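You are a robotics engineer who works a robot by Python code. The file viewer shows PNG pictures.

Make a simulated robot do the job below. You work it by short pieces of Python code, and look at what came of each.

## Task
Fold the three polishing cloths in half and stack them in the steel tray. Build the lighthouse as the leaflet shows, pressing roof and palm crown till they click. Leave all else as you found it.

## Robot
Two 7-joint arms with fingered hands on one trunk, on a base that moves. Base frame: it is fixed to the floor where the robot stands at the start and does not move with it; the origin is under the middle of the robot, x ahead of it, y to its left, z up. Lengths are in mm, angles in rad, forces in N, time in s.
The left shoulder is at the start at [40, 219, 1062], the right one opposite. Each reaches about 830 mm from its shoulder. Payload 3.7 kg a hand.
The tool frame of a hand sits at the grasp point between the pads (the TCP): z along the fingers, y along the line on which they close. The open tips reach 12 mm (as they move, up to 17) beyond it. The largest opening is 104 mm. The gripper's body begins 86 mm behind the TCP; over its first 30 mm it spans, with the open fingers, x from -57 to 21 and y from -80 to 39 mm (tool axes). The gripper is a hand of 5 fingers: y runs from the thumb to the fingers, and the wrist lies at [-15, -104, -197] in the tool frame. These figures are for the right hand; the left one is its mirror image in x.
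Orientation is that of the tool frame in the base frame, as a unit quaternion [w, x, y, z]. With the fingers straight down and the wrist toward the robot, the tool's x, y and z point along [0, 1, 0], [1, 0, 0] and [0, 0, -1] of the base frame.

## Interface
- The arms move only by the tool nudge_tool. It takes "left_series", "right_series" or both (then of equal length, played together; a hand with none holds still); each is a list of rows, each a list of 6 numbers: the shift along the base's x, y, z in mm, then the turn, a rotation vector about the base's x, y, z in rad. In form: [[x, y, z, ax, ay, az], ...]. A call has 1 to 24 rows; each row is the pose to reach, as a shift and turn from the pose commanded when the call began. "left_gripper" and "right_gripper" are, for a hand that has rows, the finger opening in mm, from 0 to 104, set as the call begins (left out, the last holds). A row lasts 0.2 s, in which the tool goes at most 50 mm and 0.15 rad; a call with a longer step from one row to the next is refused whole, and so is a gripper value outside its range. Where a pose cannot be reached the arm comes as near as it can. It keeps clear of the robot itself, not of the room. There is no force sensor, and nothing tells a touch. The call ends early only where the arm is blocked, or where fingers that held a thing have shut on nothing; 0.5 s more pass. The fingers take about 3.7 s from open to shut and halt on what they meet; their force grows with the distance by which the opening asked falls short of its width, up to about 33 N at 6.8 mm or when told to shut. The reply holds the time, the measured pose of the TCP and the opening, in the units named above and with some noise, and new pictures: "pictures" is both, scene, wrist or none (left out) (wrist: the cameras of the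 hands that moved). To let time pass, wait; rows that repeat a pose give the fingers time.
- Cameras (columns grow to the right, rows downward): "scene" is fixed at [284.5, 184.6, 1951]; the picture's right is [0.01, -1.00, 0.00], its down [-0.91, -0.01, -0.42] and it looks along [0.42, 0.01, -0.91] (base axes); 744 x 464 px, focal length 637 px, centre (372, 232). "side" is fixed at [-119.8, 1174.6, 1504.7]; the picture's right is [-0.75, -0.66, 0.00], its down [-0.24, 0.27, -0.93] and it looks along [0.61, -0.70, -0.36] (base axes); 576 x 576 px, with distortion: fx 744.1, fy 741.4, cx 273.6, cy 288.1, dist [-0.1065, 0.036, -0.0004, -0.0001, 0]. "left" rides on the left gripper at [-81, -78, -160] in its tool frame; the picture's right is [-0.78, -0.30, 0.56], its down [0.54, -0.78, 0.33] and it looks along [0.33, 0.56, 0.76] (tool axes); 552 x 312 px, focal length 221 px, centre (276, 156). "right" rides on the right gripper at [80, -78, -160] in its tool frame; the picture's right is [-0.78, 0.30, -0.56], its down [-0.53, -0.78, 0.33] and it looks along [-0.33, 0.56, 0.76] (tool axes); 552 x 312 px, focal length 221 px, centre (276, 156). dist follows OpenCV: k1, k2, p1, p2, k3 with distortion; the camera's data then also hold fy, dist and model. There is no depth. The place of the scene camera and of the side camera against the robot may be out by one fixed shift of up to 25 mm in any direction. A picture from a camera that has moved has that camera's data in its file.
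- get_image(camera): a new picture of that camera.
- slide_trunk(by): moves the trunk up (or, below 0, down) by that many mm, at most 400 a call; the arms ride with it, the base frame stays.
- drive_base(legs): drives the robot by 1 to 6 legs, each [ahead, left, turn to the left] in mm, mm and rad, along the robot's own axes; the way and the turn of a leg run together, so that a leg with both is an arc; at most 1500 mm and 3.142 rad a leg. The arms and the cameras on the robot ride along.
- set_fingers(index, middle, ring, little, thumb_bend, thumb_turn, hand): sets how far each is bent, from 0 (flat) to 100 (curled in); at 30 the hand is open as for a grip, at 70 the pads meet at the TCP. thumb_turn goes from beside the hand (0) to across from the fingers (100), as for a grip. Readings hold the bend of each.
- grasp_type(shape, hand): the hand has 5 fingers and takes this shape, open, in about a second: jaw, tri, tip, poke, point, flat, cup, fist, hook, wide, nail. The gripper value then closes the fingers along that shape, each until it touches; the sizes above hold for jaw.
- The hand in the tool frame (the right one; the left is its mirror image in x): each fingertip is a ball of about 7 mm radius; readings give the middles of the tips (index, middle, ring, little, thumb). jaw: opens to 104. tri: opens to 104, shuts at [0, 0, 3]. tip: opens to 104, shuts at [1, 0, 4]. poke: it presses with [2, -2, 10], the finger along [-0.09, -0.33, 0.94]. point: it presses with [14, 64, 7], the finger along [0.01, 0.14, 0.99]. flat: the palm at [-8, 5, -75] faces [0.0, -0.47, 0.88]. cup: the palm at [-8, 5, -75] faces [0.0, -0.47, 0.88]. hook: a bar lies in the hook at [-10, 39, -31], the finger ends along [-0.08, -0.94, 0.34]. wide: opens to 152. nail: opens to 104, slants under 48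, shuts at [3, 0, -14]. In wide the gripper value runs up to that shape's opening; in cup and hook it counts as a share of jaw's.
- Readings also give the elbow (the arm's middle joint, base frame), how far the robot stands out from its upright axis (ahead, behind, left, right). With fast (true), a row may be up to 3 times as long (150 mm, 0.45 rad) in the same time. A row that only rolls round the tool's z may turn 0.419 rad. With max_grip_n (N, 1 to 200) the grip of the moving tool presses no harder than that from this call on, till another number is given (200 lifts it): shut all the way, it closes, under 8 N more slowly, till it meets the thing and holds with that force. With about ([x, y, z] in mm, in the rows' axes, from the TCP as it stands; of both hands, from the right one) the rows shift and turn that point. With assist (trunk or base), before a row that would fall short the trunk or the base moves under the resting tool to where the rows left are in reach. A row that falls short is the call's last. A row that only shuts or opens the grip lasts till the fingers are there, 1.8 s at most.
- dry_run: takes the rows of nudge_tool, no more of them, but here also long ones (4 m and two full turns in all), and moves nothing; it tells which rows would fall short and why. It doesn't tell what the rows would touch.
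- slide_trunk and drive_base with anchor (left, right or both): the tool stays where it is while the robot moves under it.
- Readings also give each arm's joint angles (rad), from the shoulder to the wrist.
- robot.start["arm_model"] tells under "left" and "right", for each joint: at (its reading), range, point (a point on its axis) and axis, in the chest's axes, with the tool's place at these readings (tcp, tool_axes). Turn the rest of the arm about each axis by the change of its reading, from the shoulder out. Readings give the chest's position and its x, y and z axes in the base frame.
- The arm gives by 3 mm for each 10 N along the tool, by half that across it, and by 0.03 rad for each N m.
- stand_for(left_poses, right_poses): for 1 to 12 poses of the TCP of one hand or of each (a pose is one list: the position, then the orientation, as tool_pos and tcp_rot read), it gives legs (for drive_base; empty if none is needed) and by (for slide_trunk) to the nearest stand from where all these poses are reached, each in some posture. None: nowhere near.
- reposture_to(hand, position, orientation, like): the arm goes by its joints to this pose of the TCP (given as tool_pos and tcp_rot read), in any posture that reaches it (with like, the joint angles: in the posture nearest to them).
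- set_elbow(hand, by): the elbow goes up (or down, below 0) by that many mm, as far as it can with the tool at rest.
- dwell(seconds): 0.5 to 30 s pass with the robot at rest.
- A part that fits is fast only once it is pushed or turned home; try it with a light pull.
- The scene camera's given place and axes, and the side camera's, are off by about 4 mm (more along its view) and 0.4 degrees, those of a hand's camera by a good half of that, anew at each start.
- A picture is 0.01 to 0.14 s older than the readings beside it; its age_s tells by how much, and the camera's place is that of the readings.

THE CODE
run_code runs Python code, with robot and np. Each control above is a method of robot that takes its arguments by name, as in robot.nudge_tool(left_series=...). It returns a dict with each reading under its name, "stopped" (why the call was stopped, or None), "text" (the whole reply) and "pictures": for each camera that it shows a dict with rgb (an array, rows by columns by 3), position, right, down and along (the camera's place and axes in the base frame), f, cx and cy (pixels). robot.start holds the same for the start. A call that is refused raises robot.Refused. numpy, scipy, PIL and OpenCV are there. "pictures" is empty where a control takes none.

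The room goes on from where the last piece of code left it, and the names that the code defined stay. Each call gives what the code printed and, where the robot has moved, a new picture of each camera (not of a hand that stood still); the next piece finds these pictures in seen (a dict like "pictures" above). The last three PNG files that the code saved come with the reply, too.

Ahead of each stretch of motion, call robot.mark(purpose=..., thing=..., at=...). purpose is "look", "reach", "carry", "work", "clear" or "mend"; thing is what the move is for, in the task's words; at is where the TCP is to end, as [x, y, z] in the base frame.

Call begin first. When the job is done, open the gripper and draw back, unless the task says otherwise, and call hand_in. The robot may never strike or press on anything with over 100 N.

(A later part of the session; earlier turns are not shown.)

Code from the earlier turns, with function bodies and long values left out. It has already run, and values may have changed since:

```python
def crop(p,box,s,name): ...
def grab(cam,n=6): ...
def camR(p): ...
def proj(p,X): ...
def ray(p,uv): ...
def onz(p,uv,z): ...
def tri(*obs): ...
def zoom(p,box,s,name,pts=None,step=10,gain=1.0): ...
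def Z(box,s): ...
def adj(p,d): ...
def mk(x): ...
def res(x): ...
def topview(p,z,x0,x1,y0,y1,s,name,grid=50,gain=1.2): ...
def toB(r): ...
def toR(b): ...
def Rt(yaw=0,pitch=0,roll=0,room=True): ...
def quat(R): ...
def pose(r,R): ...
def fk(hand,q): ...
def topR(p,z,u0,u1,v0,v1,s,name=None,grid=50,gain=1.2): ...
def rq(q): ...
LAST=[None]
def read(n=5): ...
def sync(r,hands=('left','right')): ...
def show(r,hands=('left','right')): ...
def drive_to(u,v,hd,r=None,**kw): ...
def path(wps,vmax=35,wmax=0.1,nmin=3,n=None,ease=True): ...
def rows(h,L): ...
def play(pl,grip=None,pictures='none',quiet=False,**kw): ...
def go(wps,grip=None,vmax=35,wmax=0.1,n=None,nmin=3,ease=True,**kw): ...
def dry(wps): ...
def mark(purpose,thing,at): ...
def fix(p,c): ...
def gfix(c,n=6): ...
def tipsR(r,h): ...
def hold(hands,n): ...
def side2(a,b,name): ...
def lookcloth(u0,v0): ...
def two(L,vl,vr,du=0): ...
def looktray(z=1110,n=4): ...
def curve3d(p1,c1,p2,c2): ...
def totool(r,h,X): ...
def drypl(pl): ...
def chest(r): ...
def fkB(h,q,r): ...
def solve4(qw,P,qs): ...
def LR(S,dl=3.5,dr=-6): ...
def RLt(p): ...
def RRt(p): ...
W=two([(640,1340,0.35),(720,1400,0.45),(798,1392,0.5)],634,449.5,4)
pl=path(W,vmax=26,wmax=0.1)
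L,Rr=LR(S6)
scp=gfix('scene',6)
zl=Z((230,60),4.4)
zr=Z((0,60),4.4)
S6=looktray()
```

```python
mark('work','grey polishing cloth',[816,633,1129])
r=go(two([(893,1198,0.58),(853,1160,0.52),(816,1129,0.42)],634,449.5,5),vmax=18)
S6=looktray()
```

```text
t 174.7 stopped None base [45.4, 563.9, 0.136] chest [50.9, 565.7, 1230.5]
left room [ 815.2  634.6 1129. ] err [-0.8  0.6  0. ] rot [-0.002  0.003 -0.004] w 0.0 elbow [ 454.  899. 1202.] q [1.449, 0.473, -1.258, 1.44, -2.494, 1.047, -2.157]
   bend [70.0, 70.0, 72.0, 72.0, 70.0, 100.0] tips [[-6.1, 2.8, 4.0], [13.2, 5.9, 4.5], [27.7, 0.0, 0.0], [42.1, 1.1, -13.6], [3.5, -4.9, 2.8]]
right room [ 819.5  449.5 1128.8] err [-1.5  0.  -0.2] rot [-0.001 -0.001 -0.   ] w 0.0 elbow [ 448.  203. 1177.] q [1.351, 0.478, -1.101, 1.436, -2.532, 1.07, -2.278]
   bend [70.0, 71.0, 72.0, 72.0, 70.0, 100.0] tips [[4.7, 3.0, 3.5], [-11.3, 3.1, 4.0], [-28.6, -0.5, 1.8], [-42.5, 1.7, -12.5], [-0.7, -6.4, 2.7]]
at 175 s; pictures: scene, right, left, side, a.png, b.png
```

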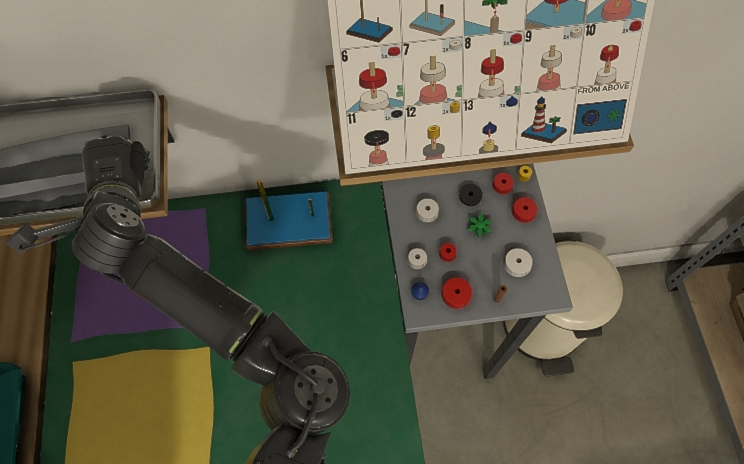

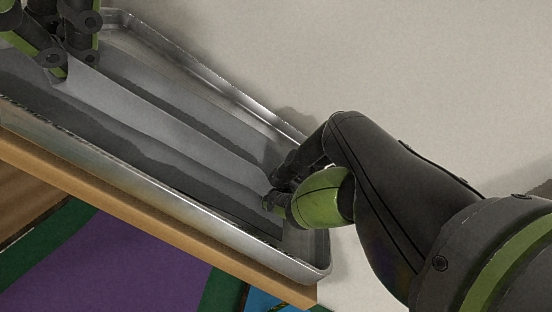

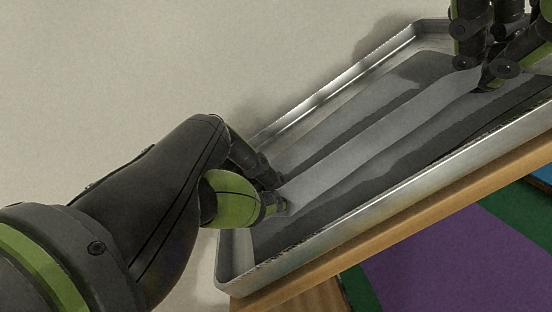

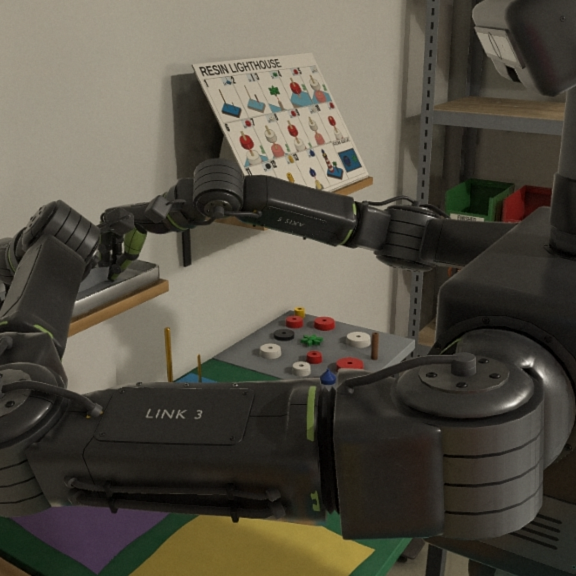

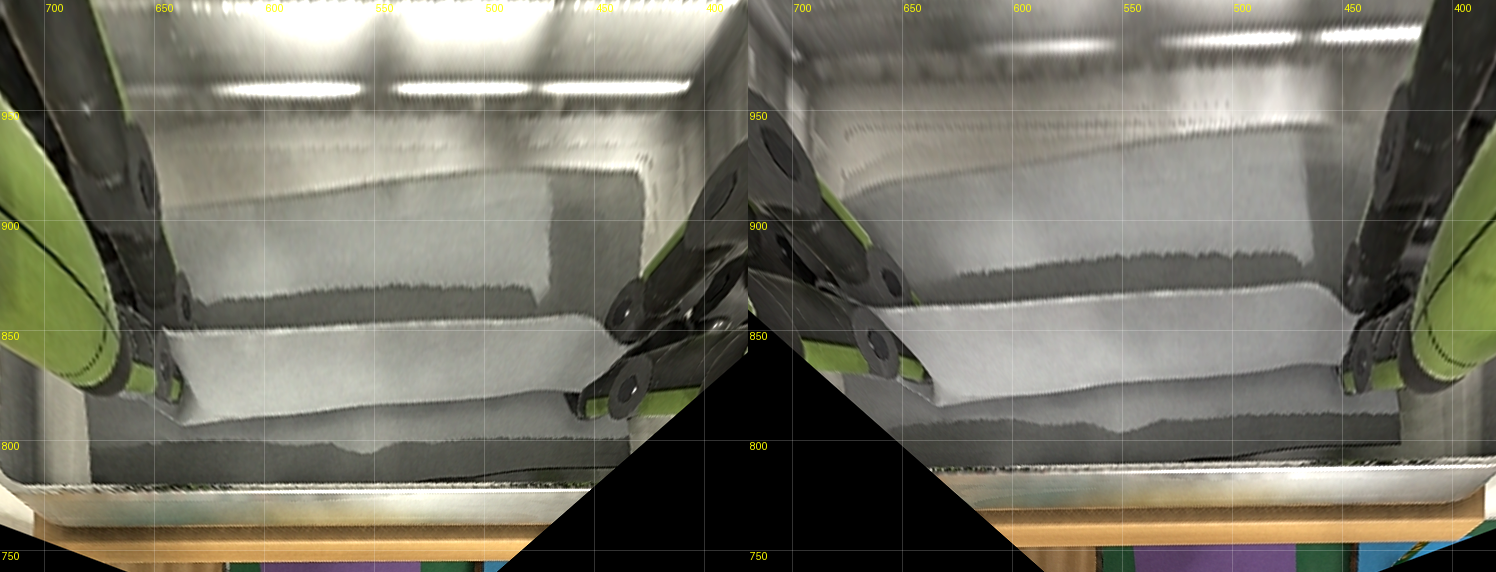

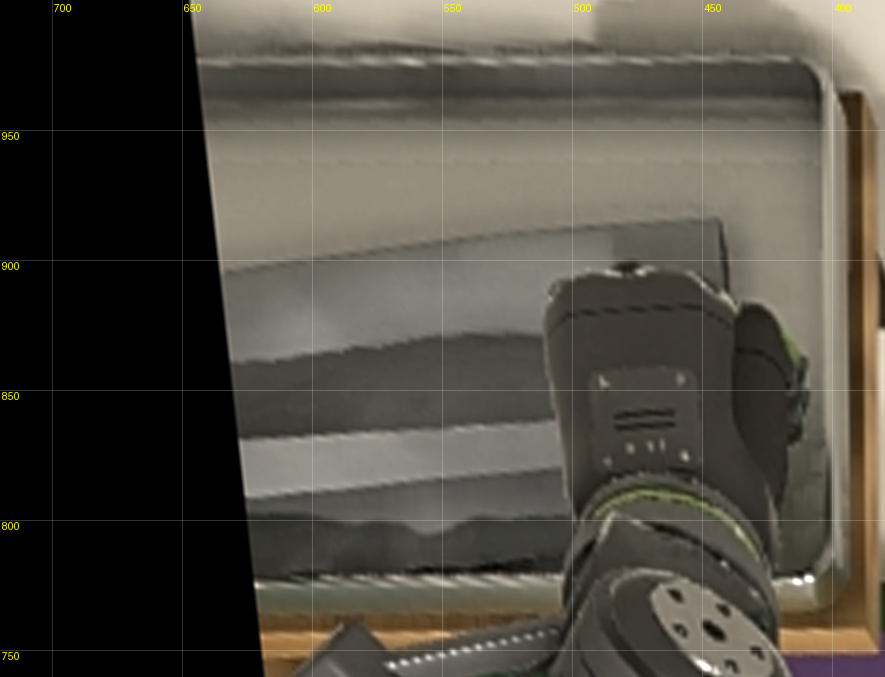

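```python
mark('work','grey polishing cloth',[797,636,1130])
r=go(two([(797,1130,0.32)],636,451.5,9),n=3)
S6=looktray()
```

```text
t 175.8 stopped None base [45.4, 563.9, 0.136] chest [50.9, 565.8, 1230.5]
left room [ 796.   636.5 1129.9] err [-1.   0.5 -0.1] rot [-0.002 -0.002  0.003] w 0.0 elbow [ 454.  902. 1211.] q [1.48, 0.48, -1.253, 1.461, -2.382, 1.138, -2.196]
   bend [70.0, 70.0, 72.0, 72.0, 70.0, 100.0] tips [[-6.1, 2.8, 4.0], [13.2, 5.9, 4.5], [27.7, 0.0, 0.0], [42.1, 1.1, -13.6], [3.5, -4.9, 2.8]]
right room [ 805.3  451.8 1130.2] err [-0.7  0.3  0.2] rot [-0.003 -0.003 -0.   ] w 0.0 elbow [ 451.  206. 1188.] q [1.391, 0.468, -1.101, 1.424, -2.423, 1.162, -2.327]
   bend [70.0, 71.0, 72.0, 72.0, 70.0, 100.0] tips [[4.7, 3.0, 3.5], [-11.3, 3.1, 4.0], [-28.6, -0.5, 1.8], [-42.5, 1.7, -12.5], [-0.7, -6.4, 2.7]]
at 176 s; pictures: scene, right, left, side, a.png, b.png
```

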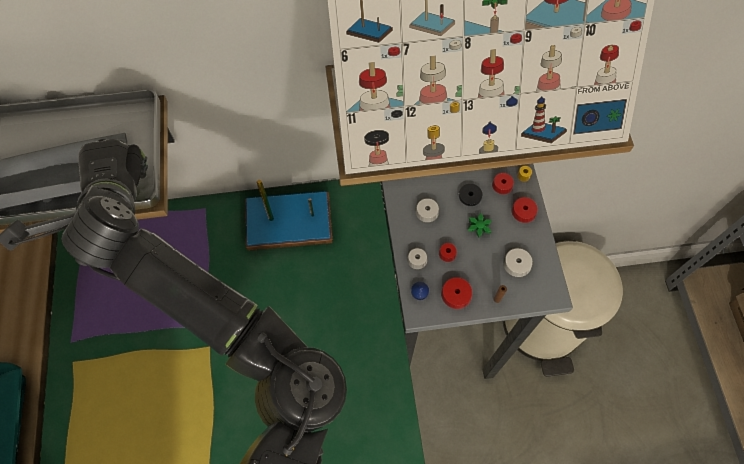

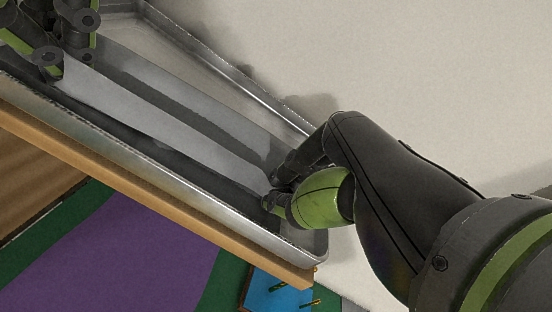

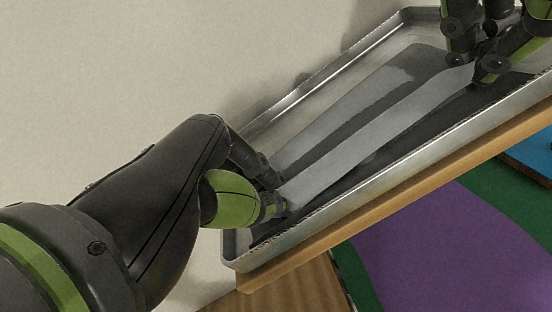

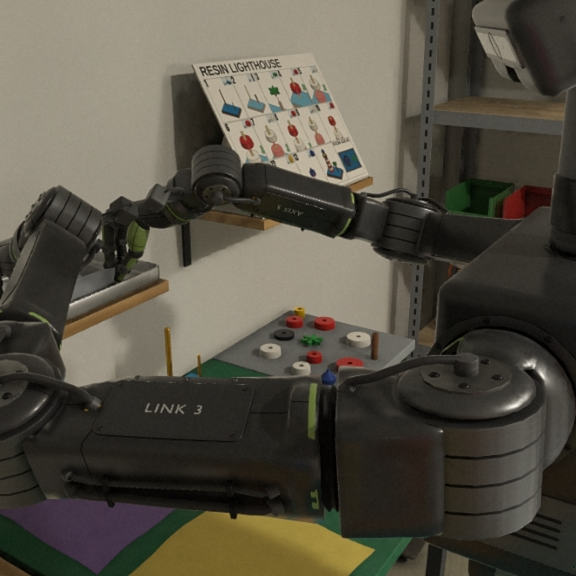

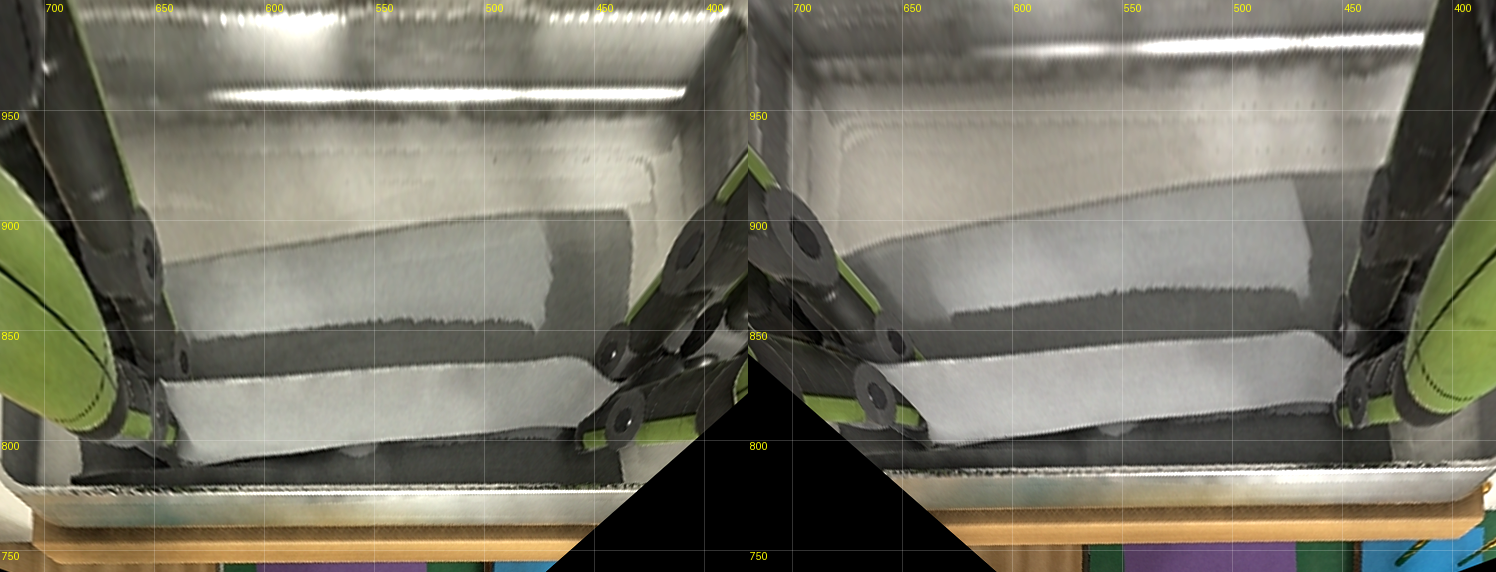

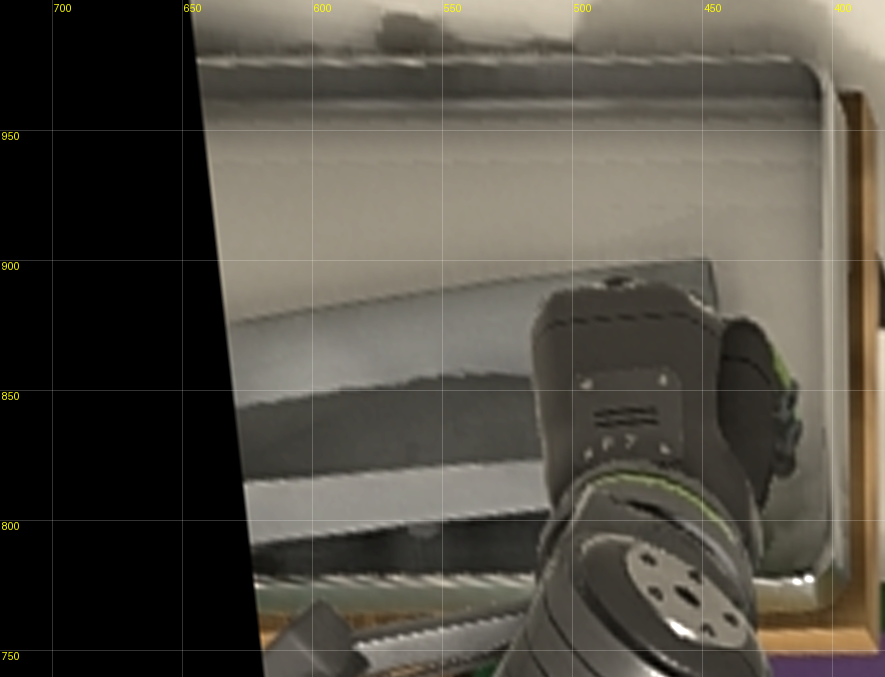

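```python
looktray()
```

```text
at 176 s; pictures: a.png, b.png
```

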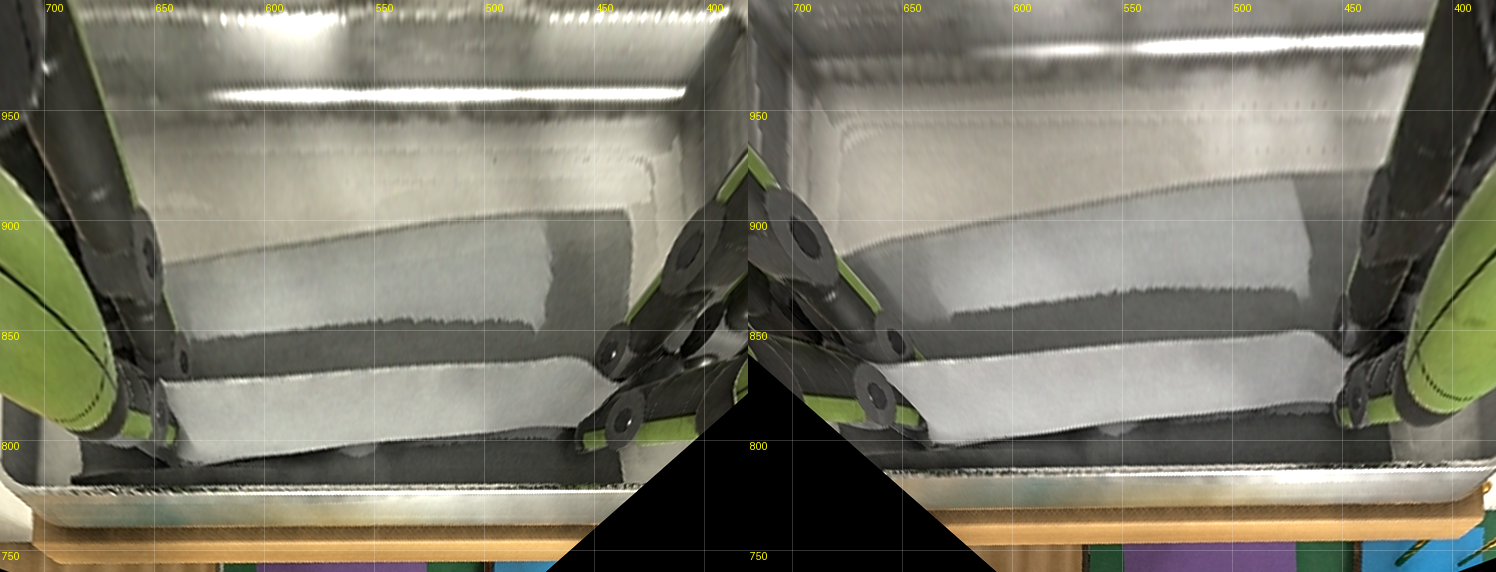

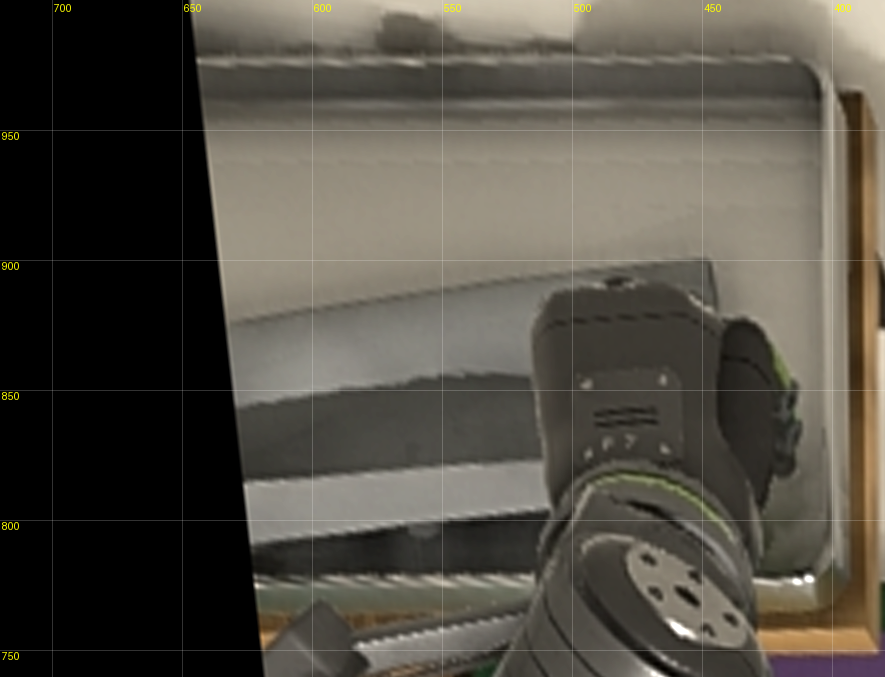

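```python
S={c:grab(c,4) for c in ['left','right']}
zoom(S['left'],(100,60,500,312),3.5,'a.png',gain=1.5)
zoom(S['right'],(52,60,452,312),3.5,'b.png',gain=1.5)
sdn=gfix('side',4)
uv=proj(sdn,toB([820,550,1120])); print(uv)
uv=np.ravel(uv)
zoom(sdn,(int(uv[0])-110,int(uv[1])-80,int(uv[0])+110,int(uv[1])+60),6,'c.png',gain=1.3)
show(LAST[0])
for h in ('left','right'): print(tipsR(LAST[0],h).round(1).tolist())
```

```text
[ 57.352 296.812]
t 175.8 stopped None base [45.4, 563.9, 0.136] chest [50.9, 565.8, 1230.5]
left room [ 796.   636.5 1129.9] err [-1.   0.5 -0.1] rot [-0.002 -0.002  0.003] w 0.0 elbow [ 454.  902. 1211.] q [1.48, 0.48, -1.253, 1.461, -2.382, 1.138, -2.196]
   bend [70.0, 70.0, 72.0, 72.0, 70.0, 100.0] tips [[-6.1, 2.8, 4.0], [13.2, 5.9, 4.5], [27.7, 0.0, 0.0], [42.1, 1.1, -13.6], [3.5, -4.9, 2.8]]
right room [ 805.3  451.8 1130.2] err [-0.7  0.3  0.2] rot [-0.003 -0.003 -0.   ] w 0.0 elbow [ 451.  206. 1188.] q [1.391, 0.468, -1.101, 1.424, -2.423, 1.162, -2.327]
   bend [70.0, 71.0, 72.0, 72.0, 70.0, 100.0] tips [[4.7, 3.0, 3.5], [-11.3, 3.1, 4.0], [-28.6, -0.5, 1.8], [-42.5, 1.7, -12.5], [-0.7, -6.4, 2.7]]
[[799.2, 629.8, 1127.5], [804.5, 648.6, 1126.4], [799.3, 664.0, 1127.6], [797.8, 679.7, 1139.6], [792.7, 640.1, 1125.4]]
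[[808.7, 457.1, 1128.2], [810.8, 441.3, 1126.5], [808.8, 423.7, 1126.2], [808.2, 408.5, 1139.3], [800.2, 450.8, 1125.6]]
at 176 s; pictures: a.png, b.png, c.png
```

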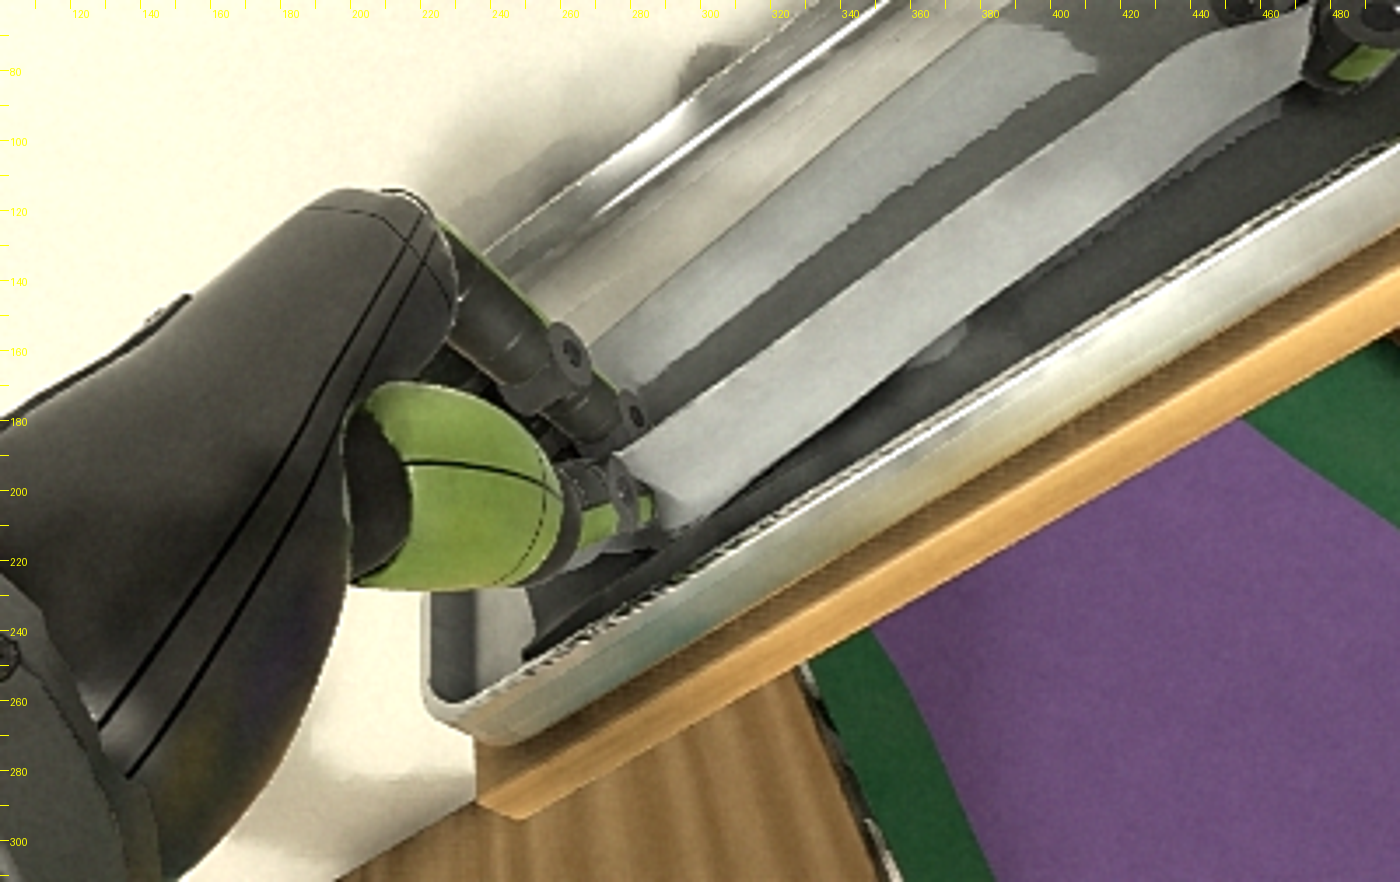

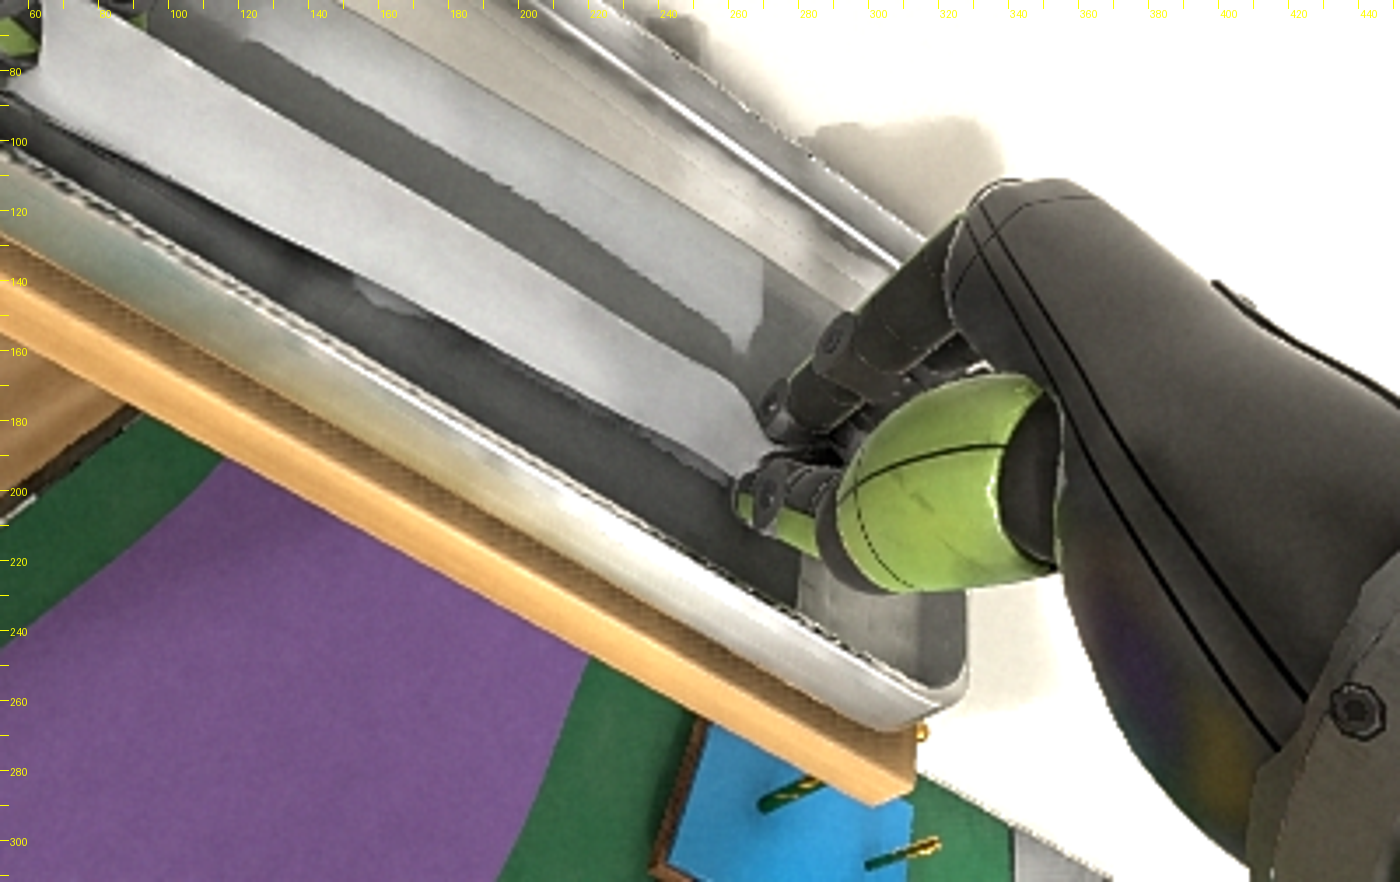

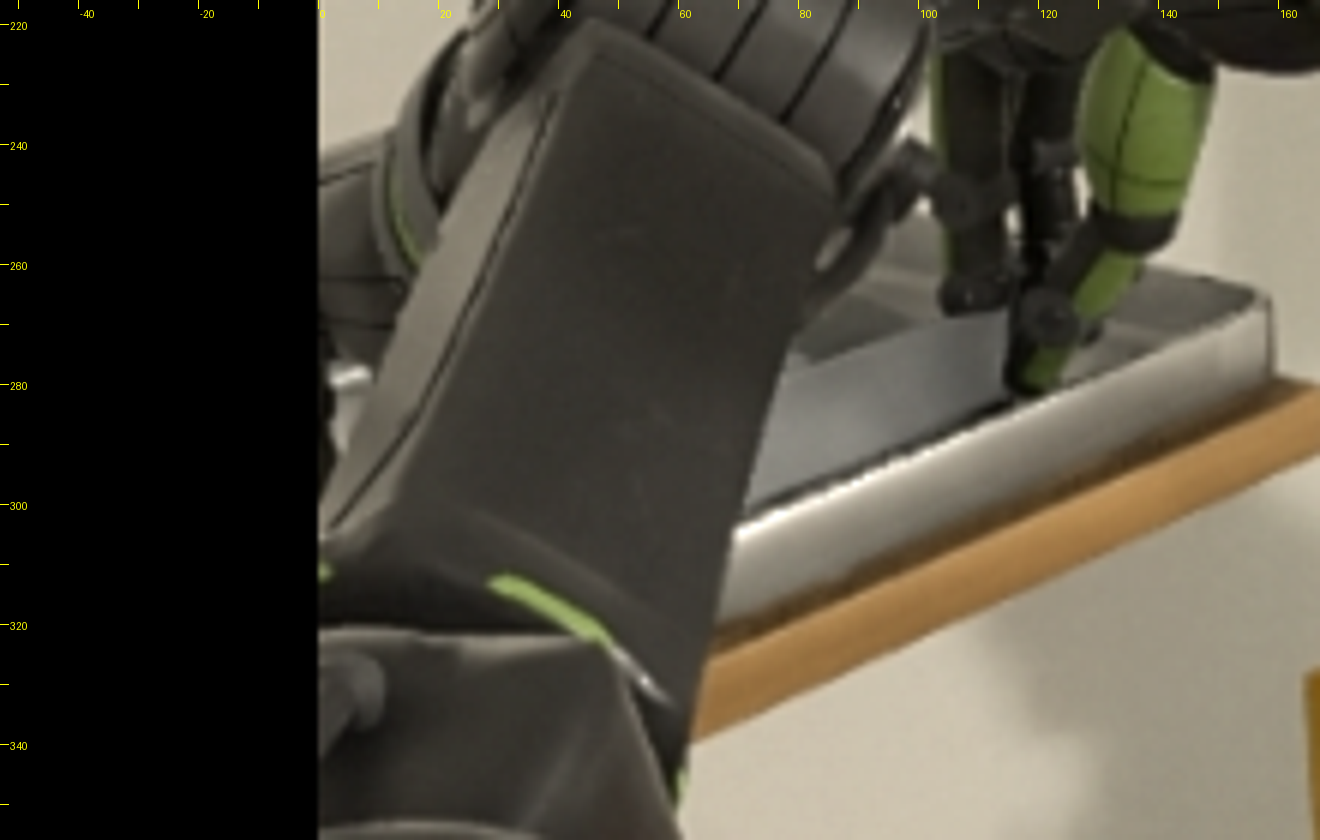

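```python
W=two([(846,1174,0.45),(895,1222,0.56),(918,1262,0.6)],634,449.5,du=5)
pl=path(W,vmax=26)
print(len(pl['left']))
print(drypl(pl))
```

```text
10
every row is in reach
True
at 176 s; pictures: scene, side
```

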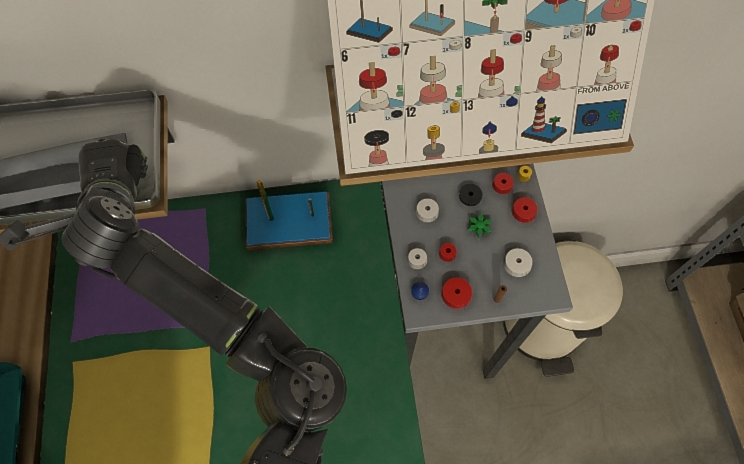

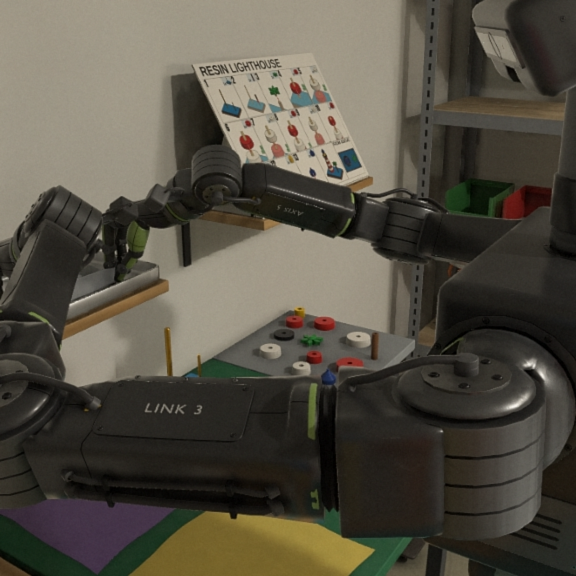

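```python
mark('mend','grey cloth',[918,634,1262])
r=play(pl)
S=looktray()
zoom(S['left'],(150,0,552,312),3,'c.png',gain=1.4)
```

```text
t 178.9 stopped None base [45.4, 563.9, 0.136] chest [51.8, 566.0, 1230.5]
left room [ 918.2  633.5 1261.5] err [ 0.2 -0.5 -0.5] rot [-0.003  0.001  0.001] w 0.0 elbow [ 476.  816. 1273.] q [1.681, 0.199, -1.216, 0.791, -2.361, 0.787, -2.461]
   bend [70.0, 70.0, 72.0, 72.0, 70.0, 100.0] tips [[-6.1, 2.8, 4.0], [13.0, 3.7, 4.6], [27.7, 0.0, 0.0], [42.1, 1.1, -13.6], [3.5, -4.9, 2.8]]
right room [ 922.2  449.7 1261.3] err [-0.8  0.2 -0.7] rot [-0.     0.002 -0.005] w 0.0 elbow [ 476.  283. 1265.] q [1.653, 0.215, -1.127, 0.775, -2.372, 0.791, -2.553]
   bend [70.0, 71.0, 72.0, 72.0, 70.0, 100.0] tips [[4.7, 3.0, 3.5], [-11.3, 3.1, 4.0], [-28.6, -0.5, 1.8], [-42.5, 1.7, -12.5], [-0.7, -6.4, 2.7]]
at 179 s; pictures: scene, right, left, side, a.png, b.png, c.png
```

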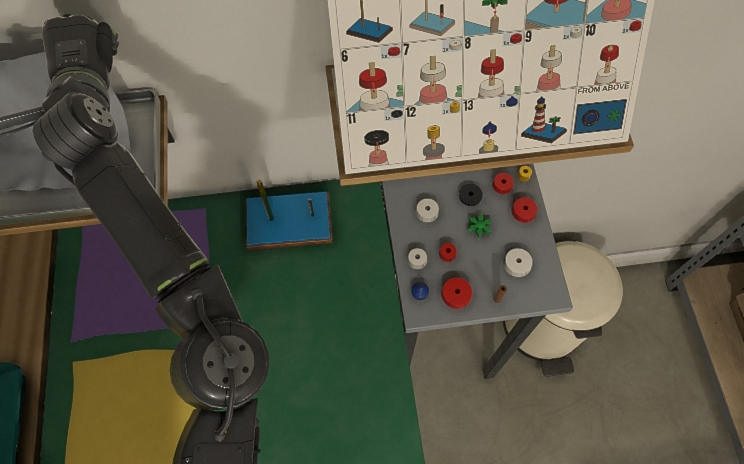

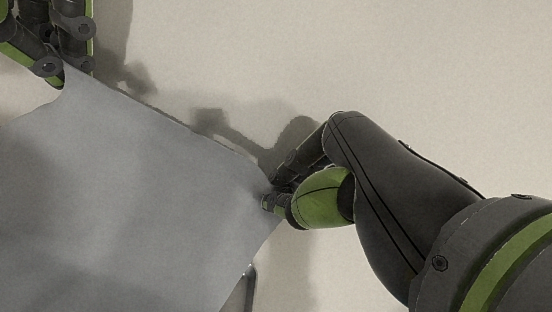

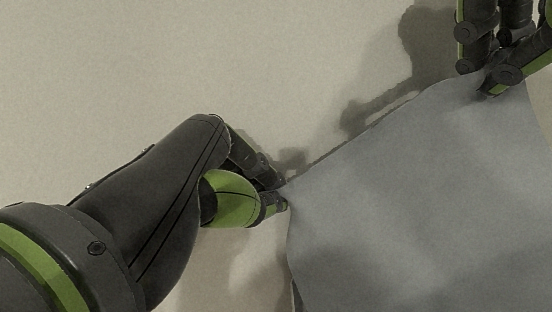

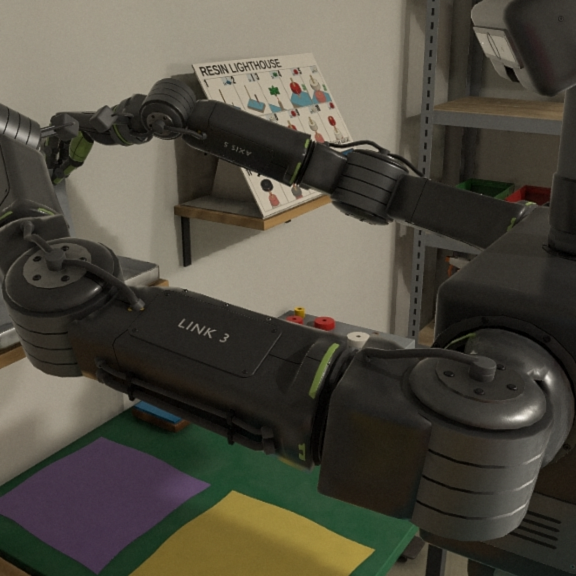

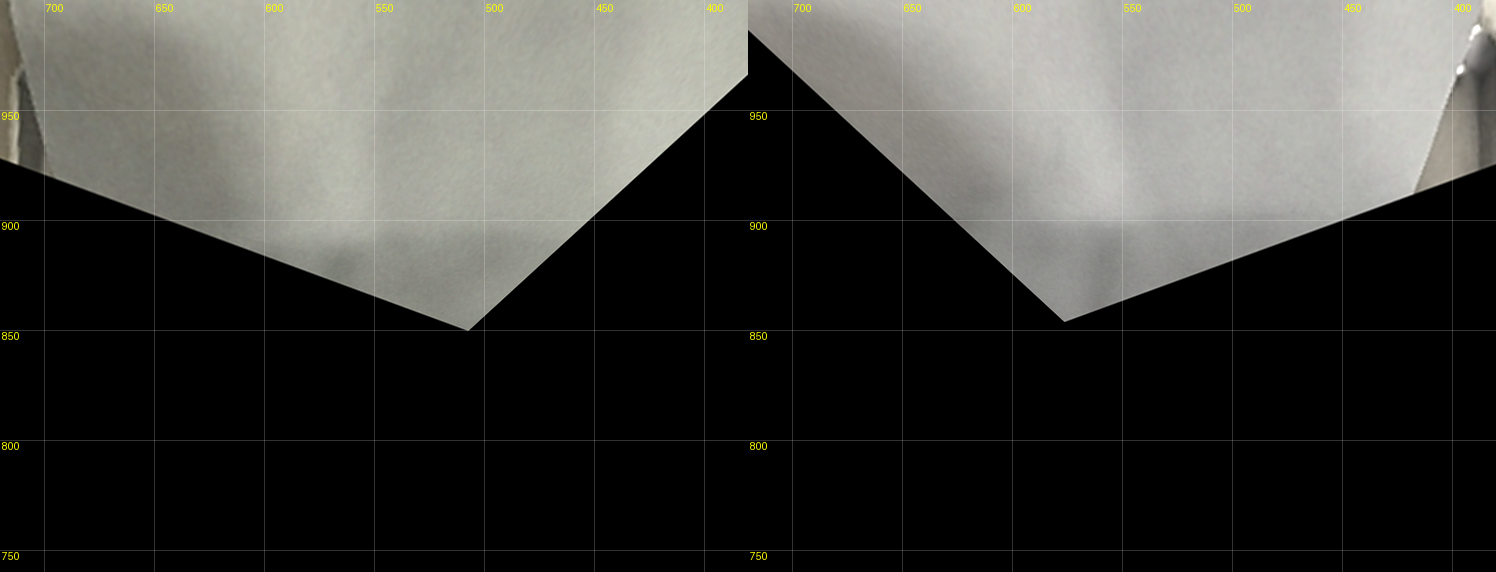

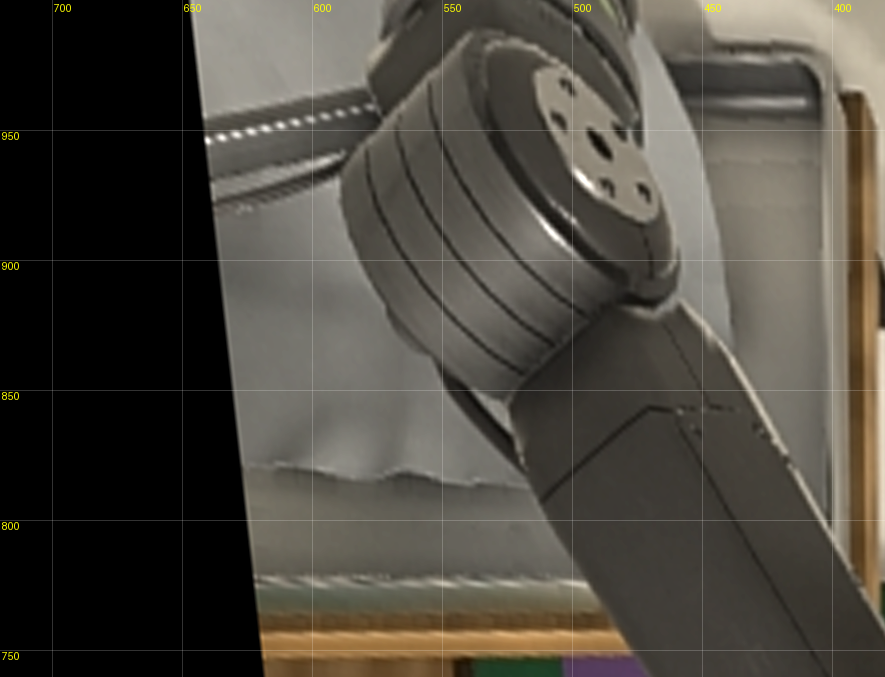

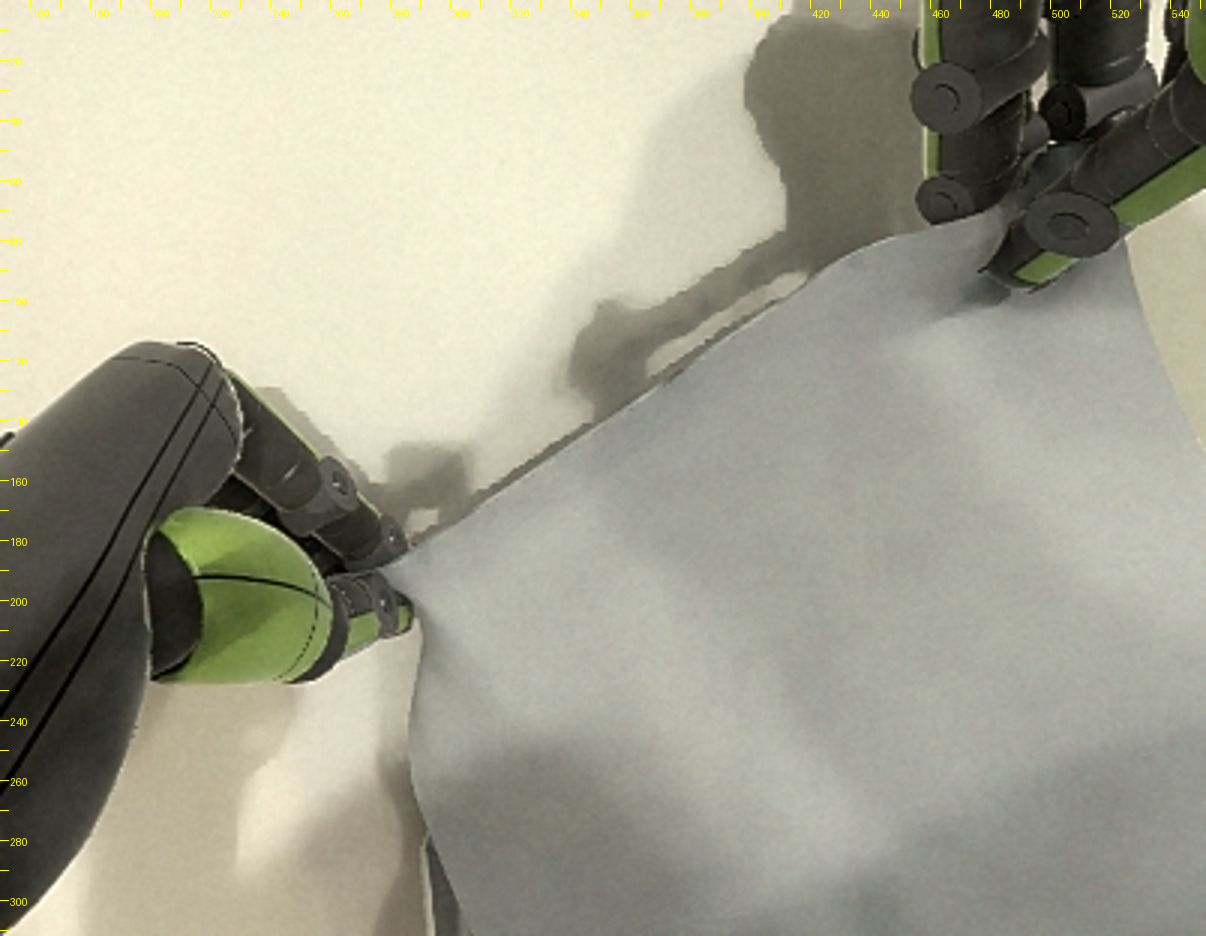

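```python
S={c:grab(c,6) for c in ['left','right']}
zoom(S['right'],(0,0,200,200),5,'a.png',gain=1.5)
zoom(S['left'],(200,130,380,312),5.5,'b.png',gain=1.3)
L,Rr=LR(S)
for u in (915,920,925):
    out=[]
    for px in [(290,212),(287,250),(290,275),(296,295),(303,311)]:
        o=toR(L['position']); d=toR(np.ravel(ray(L,np.array(px)))) ; t=(u-o[0])/d[0]; out.append((o+t*d).round(0).tolist())
    print(u,out)
sdn=gfix('side',4)
zoom(sdn,(0,100,180,330),4.5,'c.png',gain=1.5)
```

```text
Traceback (most recent call last):
  File "code76", line 8, in <module>
    o=toR(L['position']); d=toR(np.ravel(ray(L,np.array(px)))) ; t=(u-o[0])/d[0]; out.append((o+t*d).round(0).tolist())
                            ~~~^^^^^^^^^^^^^^^^^^^^^^^^^^^^^^^
  File "code6", line 6, in toR
    def toR(b): return (np.array(b,float)@RM)
                        ~~~~~~~~~~~~~~~~~^~~
ValueError: matmul: Input operand 1 has a mismatch in its core dimension 0, with gufunc signature (n?,k),(k,m?)->(n?,m?) (size 3 is different from 6)
at 179 s; pictures: a.png, b.png
```

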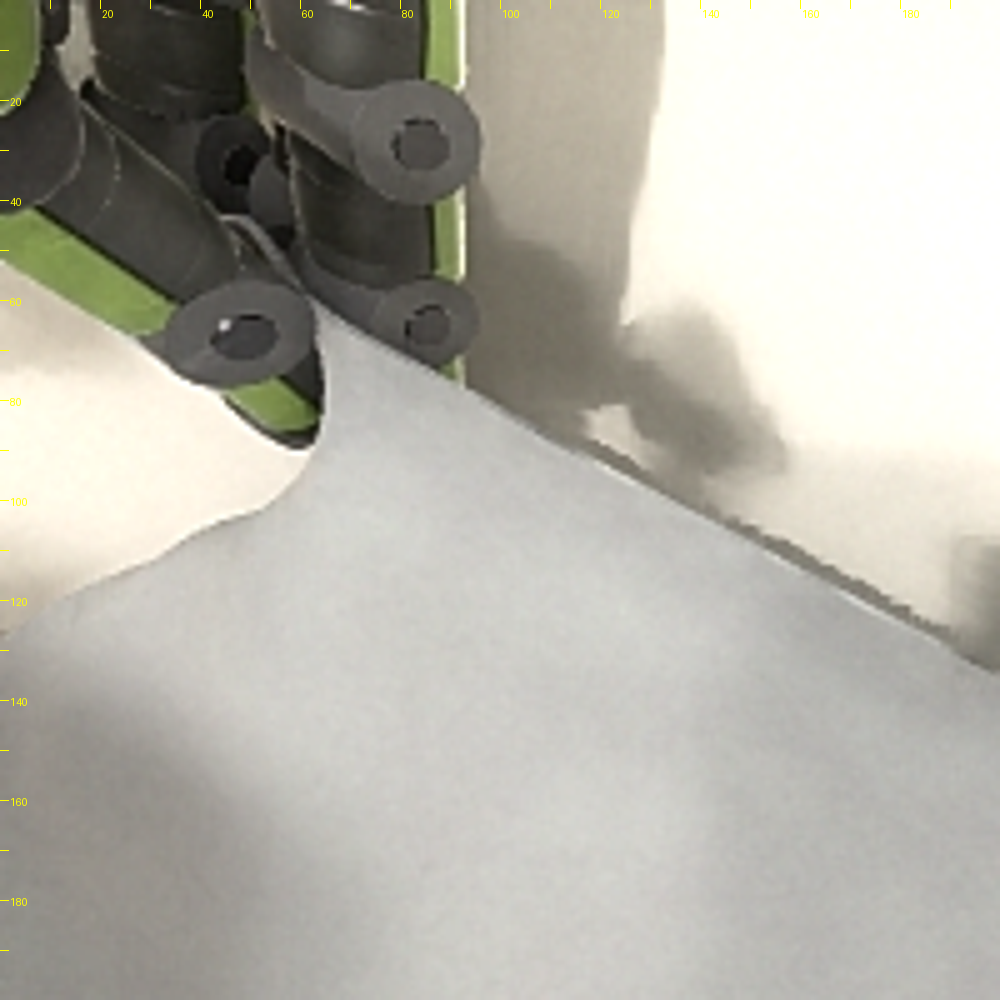

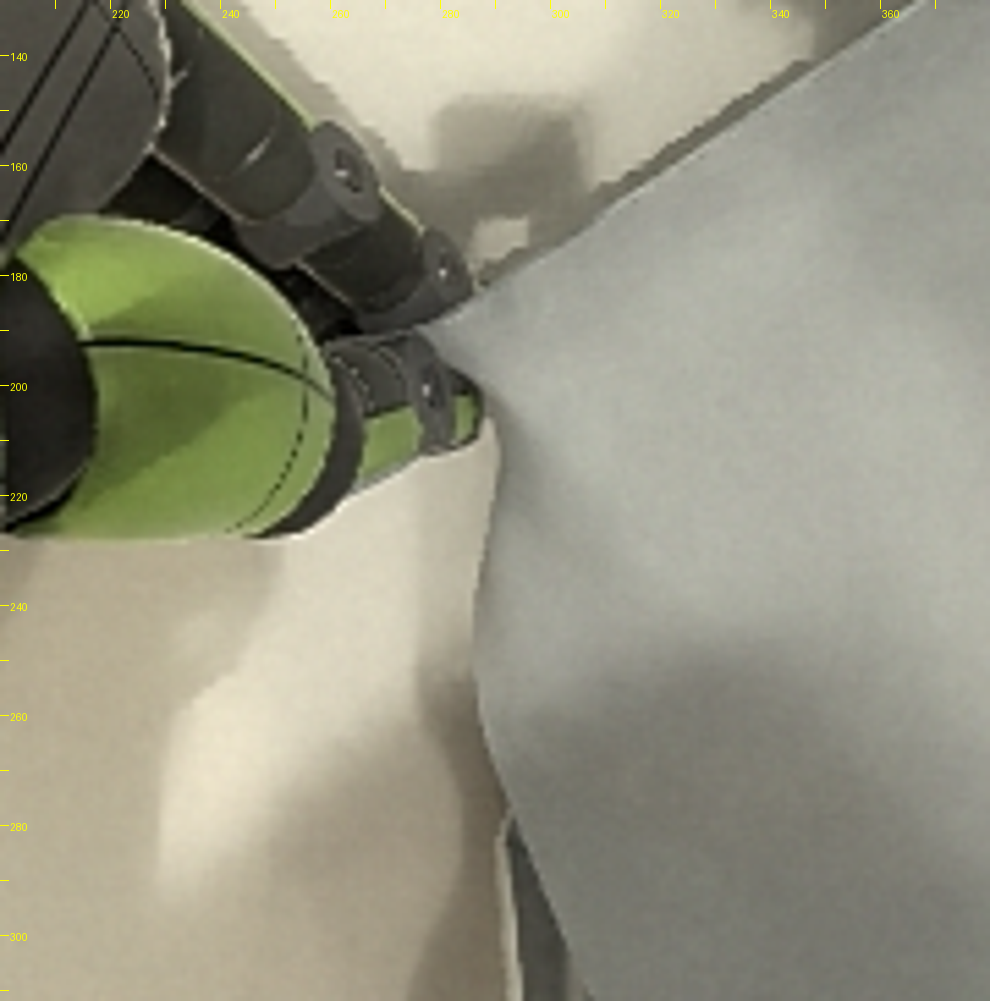

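```python
def onu(p,px,u):
    o,d=ray(p,px); o=toR(o); d=toR(np.ravel(d)); return o+(u-o[0])/d[0]*d
for u in (912,922):
    print(u,'L cam left edge',[onu(L,px,u).round(0).tolist() for px in [(290,212),(286.5,245),(290,272),(298,292),(307,311)]])
    print(u,'R cam left edge',[onu(Rr,px,u).round(0).tolist() for px in [(62,91),(52,101),(32,111),(15,118),(0,126)]])
    print(u,'top edge L cam',[onu(L,px,u).round(0).tolist() for px in [(280,187),(310,168),(365,131),(420,94),(445,80),(482,71)]])
    print(u,'top edge R cam',[onu(Rr,px,u).round(0).tolist() for px in [(65,61),(100,81),(150,108),(200,134),(250,162),(268,180)]])
    print(u,'right edge R cam',[onu(Rr,px,u).round(0).tolist() for px in [(283,220),(262,247),(245,270),(230,293),(216,311)]])
    print(u,'right edge L cam',[onu(L,px,u).round(0).tolist() for px in [(525,80),(530,105),(540,128),(551,148)]])
```

```text
912 L cam left edge [[912.0, 632.0, 1249.0], [912.0, 654.0, 1220.0], [912.0, 671.0, 1189.0], [912.0, 680.0, 1160.0], [912.0, 688.0, 1128.0]]
912 R cam left edge [[912.0, 623.0, 1252.0], [912.0, 627.0, 1240.0], [912.0, 638.0, 1224.0], [912.0, 648.0, 1210.0], [912.0, 657.0, 1197.0]]
912 top edge L cam [[912.0, 625.0, 1274.0], [912.0, 597.0, 1275.0], [912.0, 549.0, 1278.0], [912.0, 506.0, 1280.0], [912.0, 489.0, 1280.0], [912.0, 466.0, 1271.0]]
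912 top edge R cam [[912.0, 626.0, 1273.0], [912.0, 602.0, 1274.0], [912.0, 566.0, 1276.0], [912.0, 527.0, 1279.0], [912.0, 484.0, 1281.0], [912.0, 463.0, 1276.0]]
912 right edge R cam [[912.0, 430.0, 1249.0], [912.0, 427.0, 1211.0], [912.0, 425.0, 1175.0], [912.0, 420.0, 1136.0], [912.0, 418.0, 1100.0]]
912 right edge L cam [[912.0, 443.0, 1248.0], [912.0, 443.0, 1228.0], [912.0, 440.0, 1205.0], [912.0, 435.0, 1183.0]]
922 L cam left edge [[922.0, 635.0, 1242.0], [922.0, 659.0, 1211.0], [922.0, 677.0, 1178.0], [922.0, 686.0, 1147.0], [922.0, 695.0, 1113.0]]
922 R cam left edge [[922.0, 630.0, 1245.0], [922.0, 635.0, 1233.0], [922.0, 647.0, 1215.0], [922.0, 657.0, 1201.0], [922.0, 666.0, 1187.0]]
922 top edge L cam [[922.0, 628.0, 1269.0], [922.0, 598.0, 1270.0], [922.0, 547.0, 1273.0], [922.0, 501.0, 1275.0], [922.0, 483.0, 1275.0], [922.0, 459.0, 1266.0]]
922 top edge R cam [[922.0, 633.0, 1268.0], [922.0, 608.0, 1269.0], [922.0, 570.0, 1271.0], [922.0, 529.0, 1274.0], [922.0, 482.0, 1276.0], [922.0, 460.0, 1270.0]]
922 right edge R cam [[922.0, 425.0, 1242.0], [922.0, 423.0, 1202.0], [922.0, 420.0, 1164.0], [922.0, 414.0, 1122.0], [922.0, 412.0, 1083.0]]
922 right edge L cam [[922.0, 434.0, 1242.0], [922.0, 434.0, 1220.0], [922.0, 431.0, 1196.0], [922.0, 425.0, 1172.0]]
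at 179 s; pictures: none, as the robot has not moved
```

```python
W={'left':[([915,634,1213],RLt(0.48))],'right':[([923,449.5,1224],RRt(0.48))]}
pl=path(W,vmax=14)
if drypl(pl):
    mark('work','grey cloth',[915,634,1213])
    r=play(pl)
    S=looktray()
```

```text
every row is in reach
t 180.6 stopped None base [45.4, 563.9, 0.136] chest [51.7, 566.1, 1230.5]
left room [ 914.6  633.8 1212.9] err [-0.4 -0.2 -0.1] rot [-0.002 -0.001  0.003] w 0.0 elbow [ 478.  810. 1261.] q [1.644, 0.182, -1.227, 0.745, -2.278, 0.822, -2.531]
   bend [70.0, 70.0, 72.0, 72.0, 70.0, 100.0] tips [[-6.1, 2.8, 4.0], [13.0, 3.7, 4.6], [27.7, 0.0, 0.0], [42.1, 1.1, -13.6], [3.5, -4.9, 2.8]]
right room [ 922.5  449.2 1224.1] err [-0.5 -0.3  0.1] rot [-0.001 -0.003  0.004] w 0.0 elbow [ 478.  298. 1262.] q [1.642, 0.169, -1.124, 0.661, -2.262, 0.82, -2.677]
   bend [70.0, 71.0, 72.0, 72.0, 70.0, 100.0] tips [[4.7, 3.0, 3.5], [-11.3, 3.1, 4.0], [-28.6, -0.5, 1.8], [-42.5, 1.7, -12.5], [-0.7, -6.4, 2.7]]
at 181 s; pictures: scene, right, left, side, a.png, b.png
```

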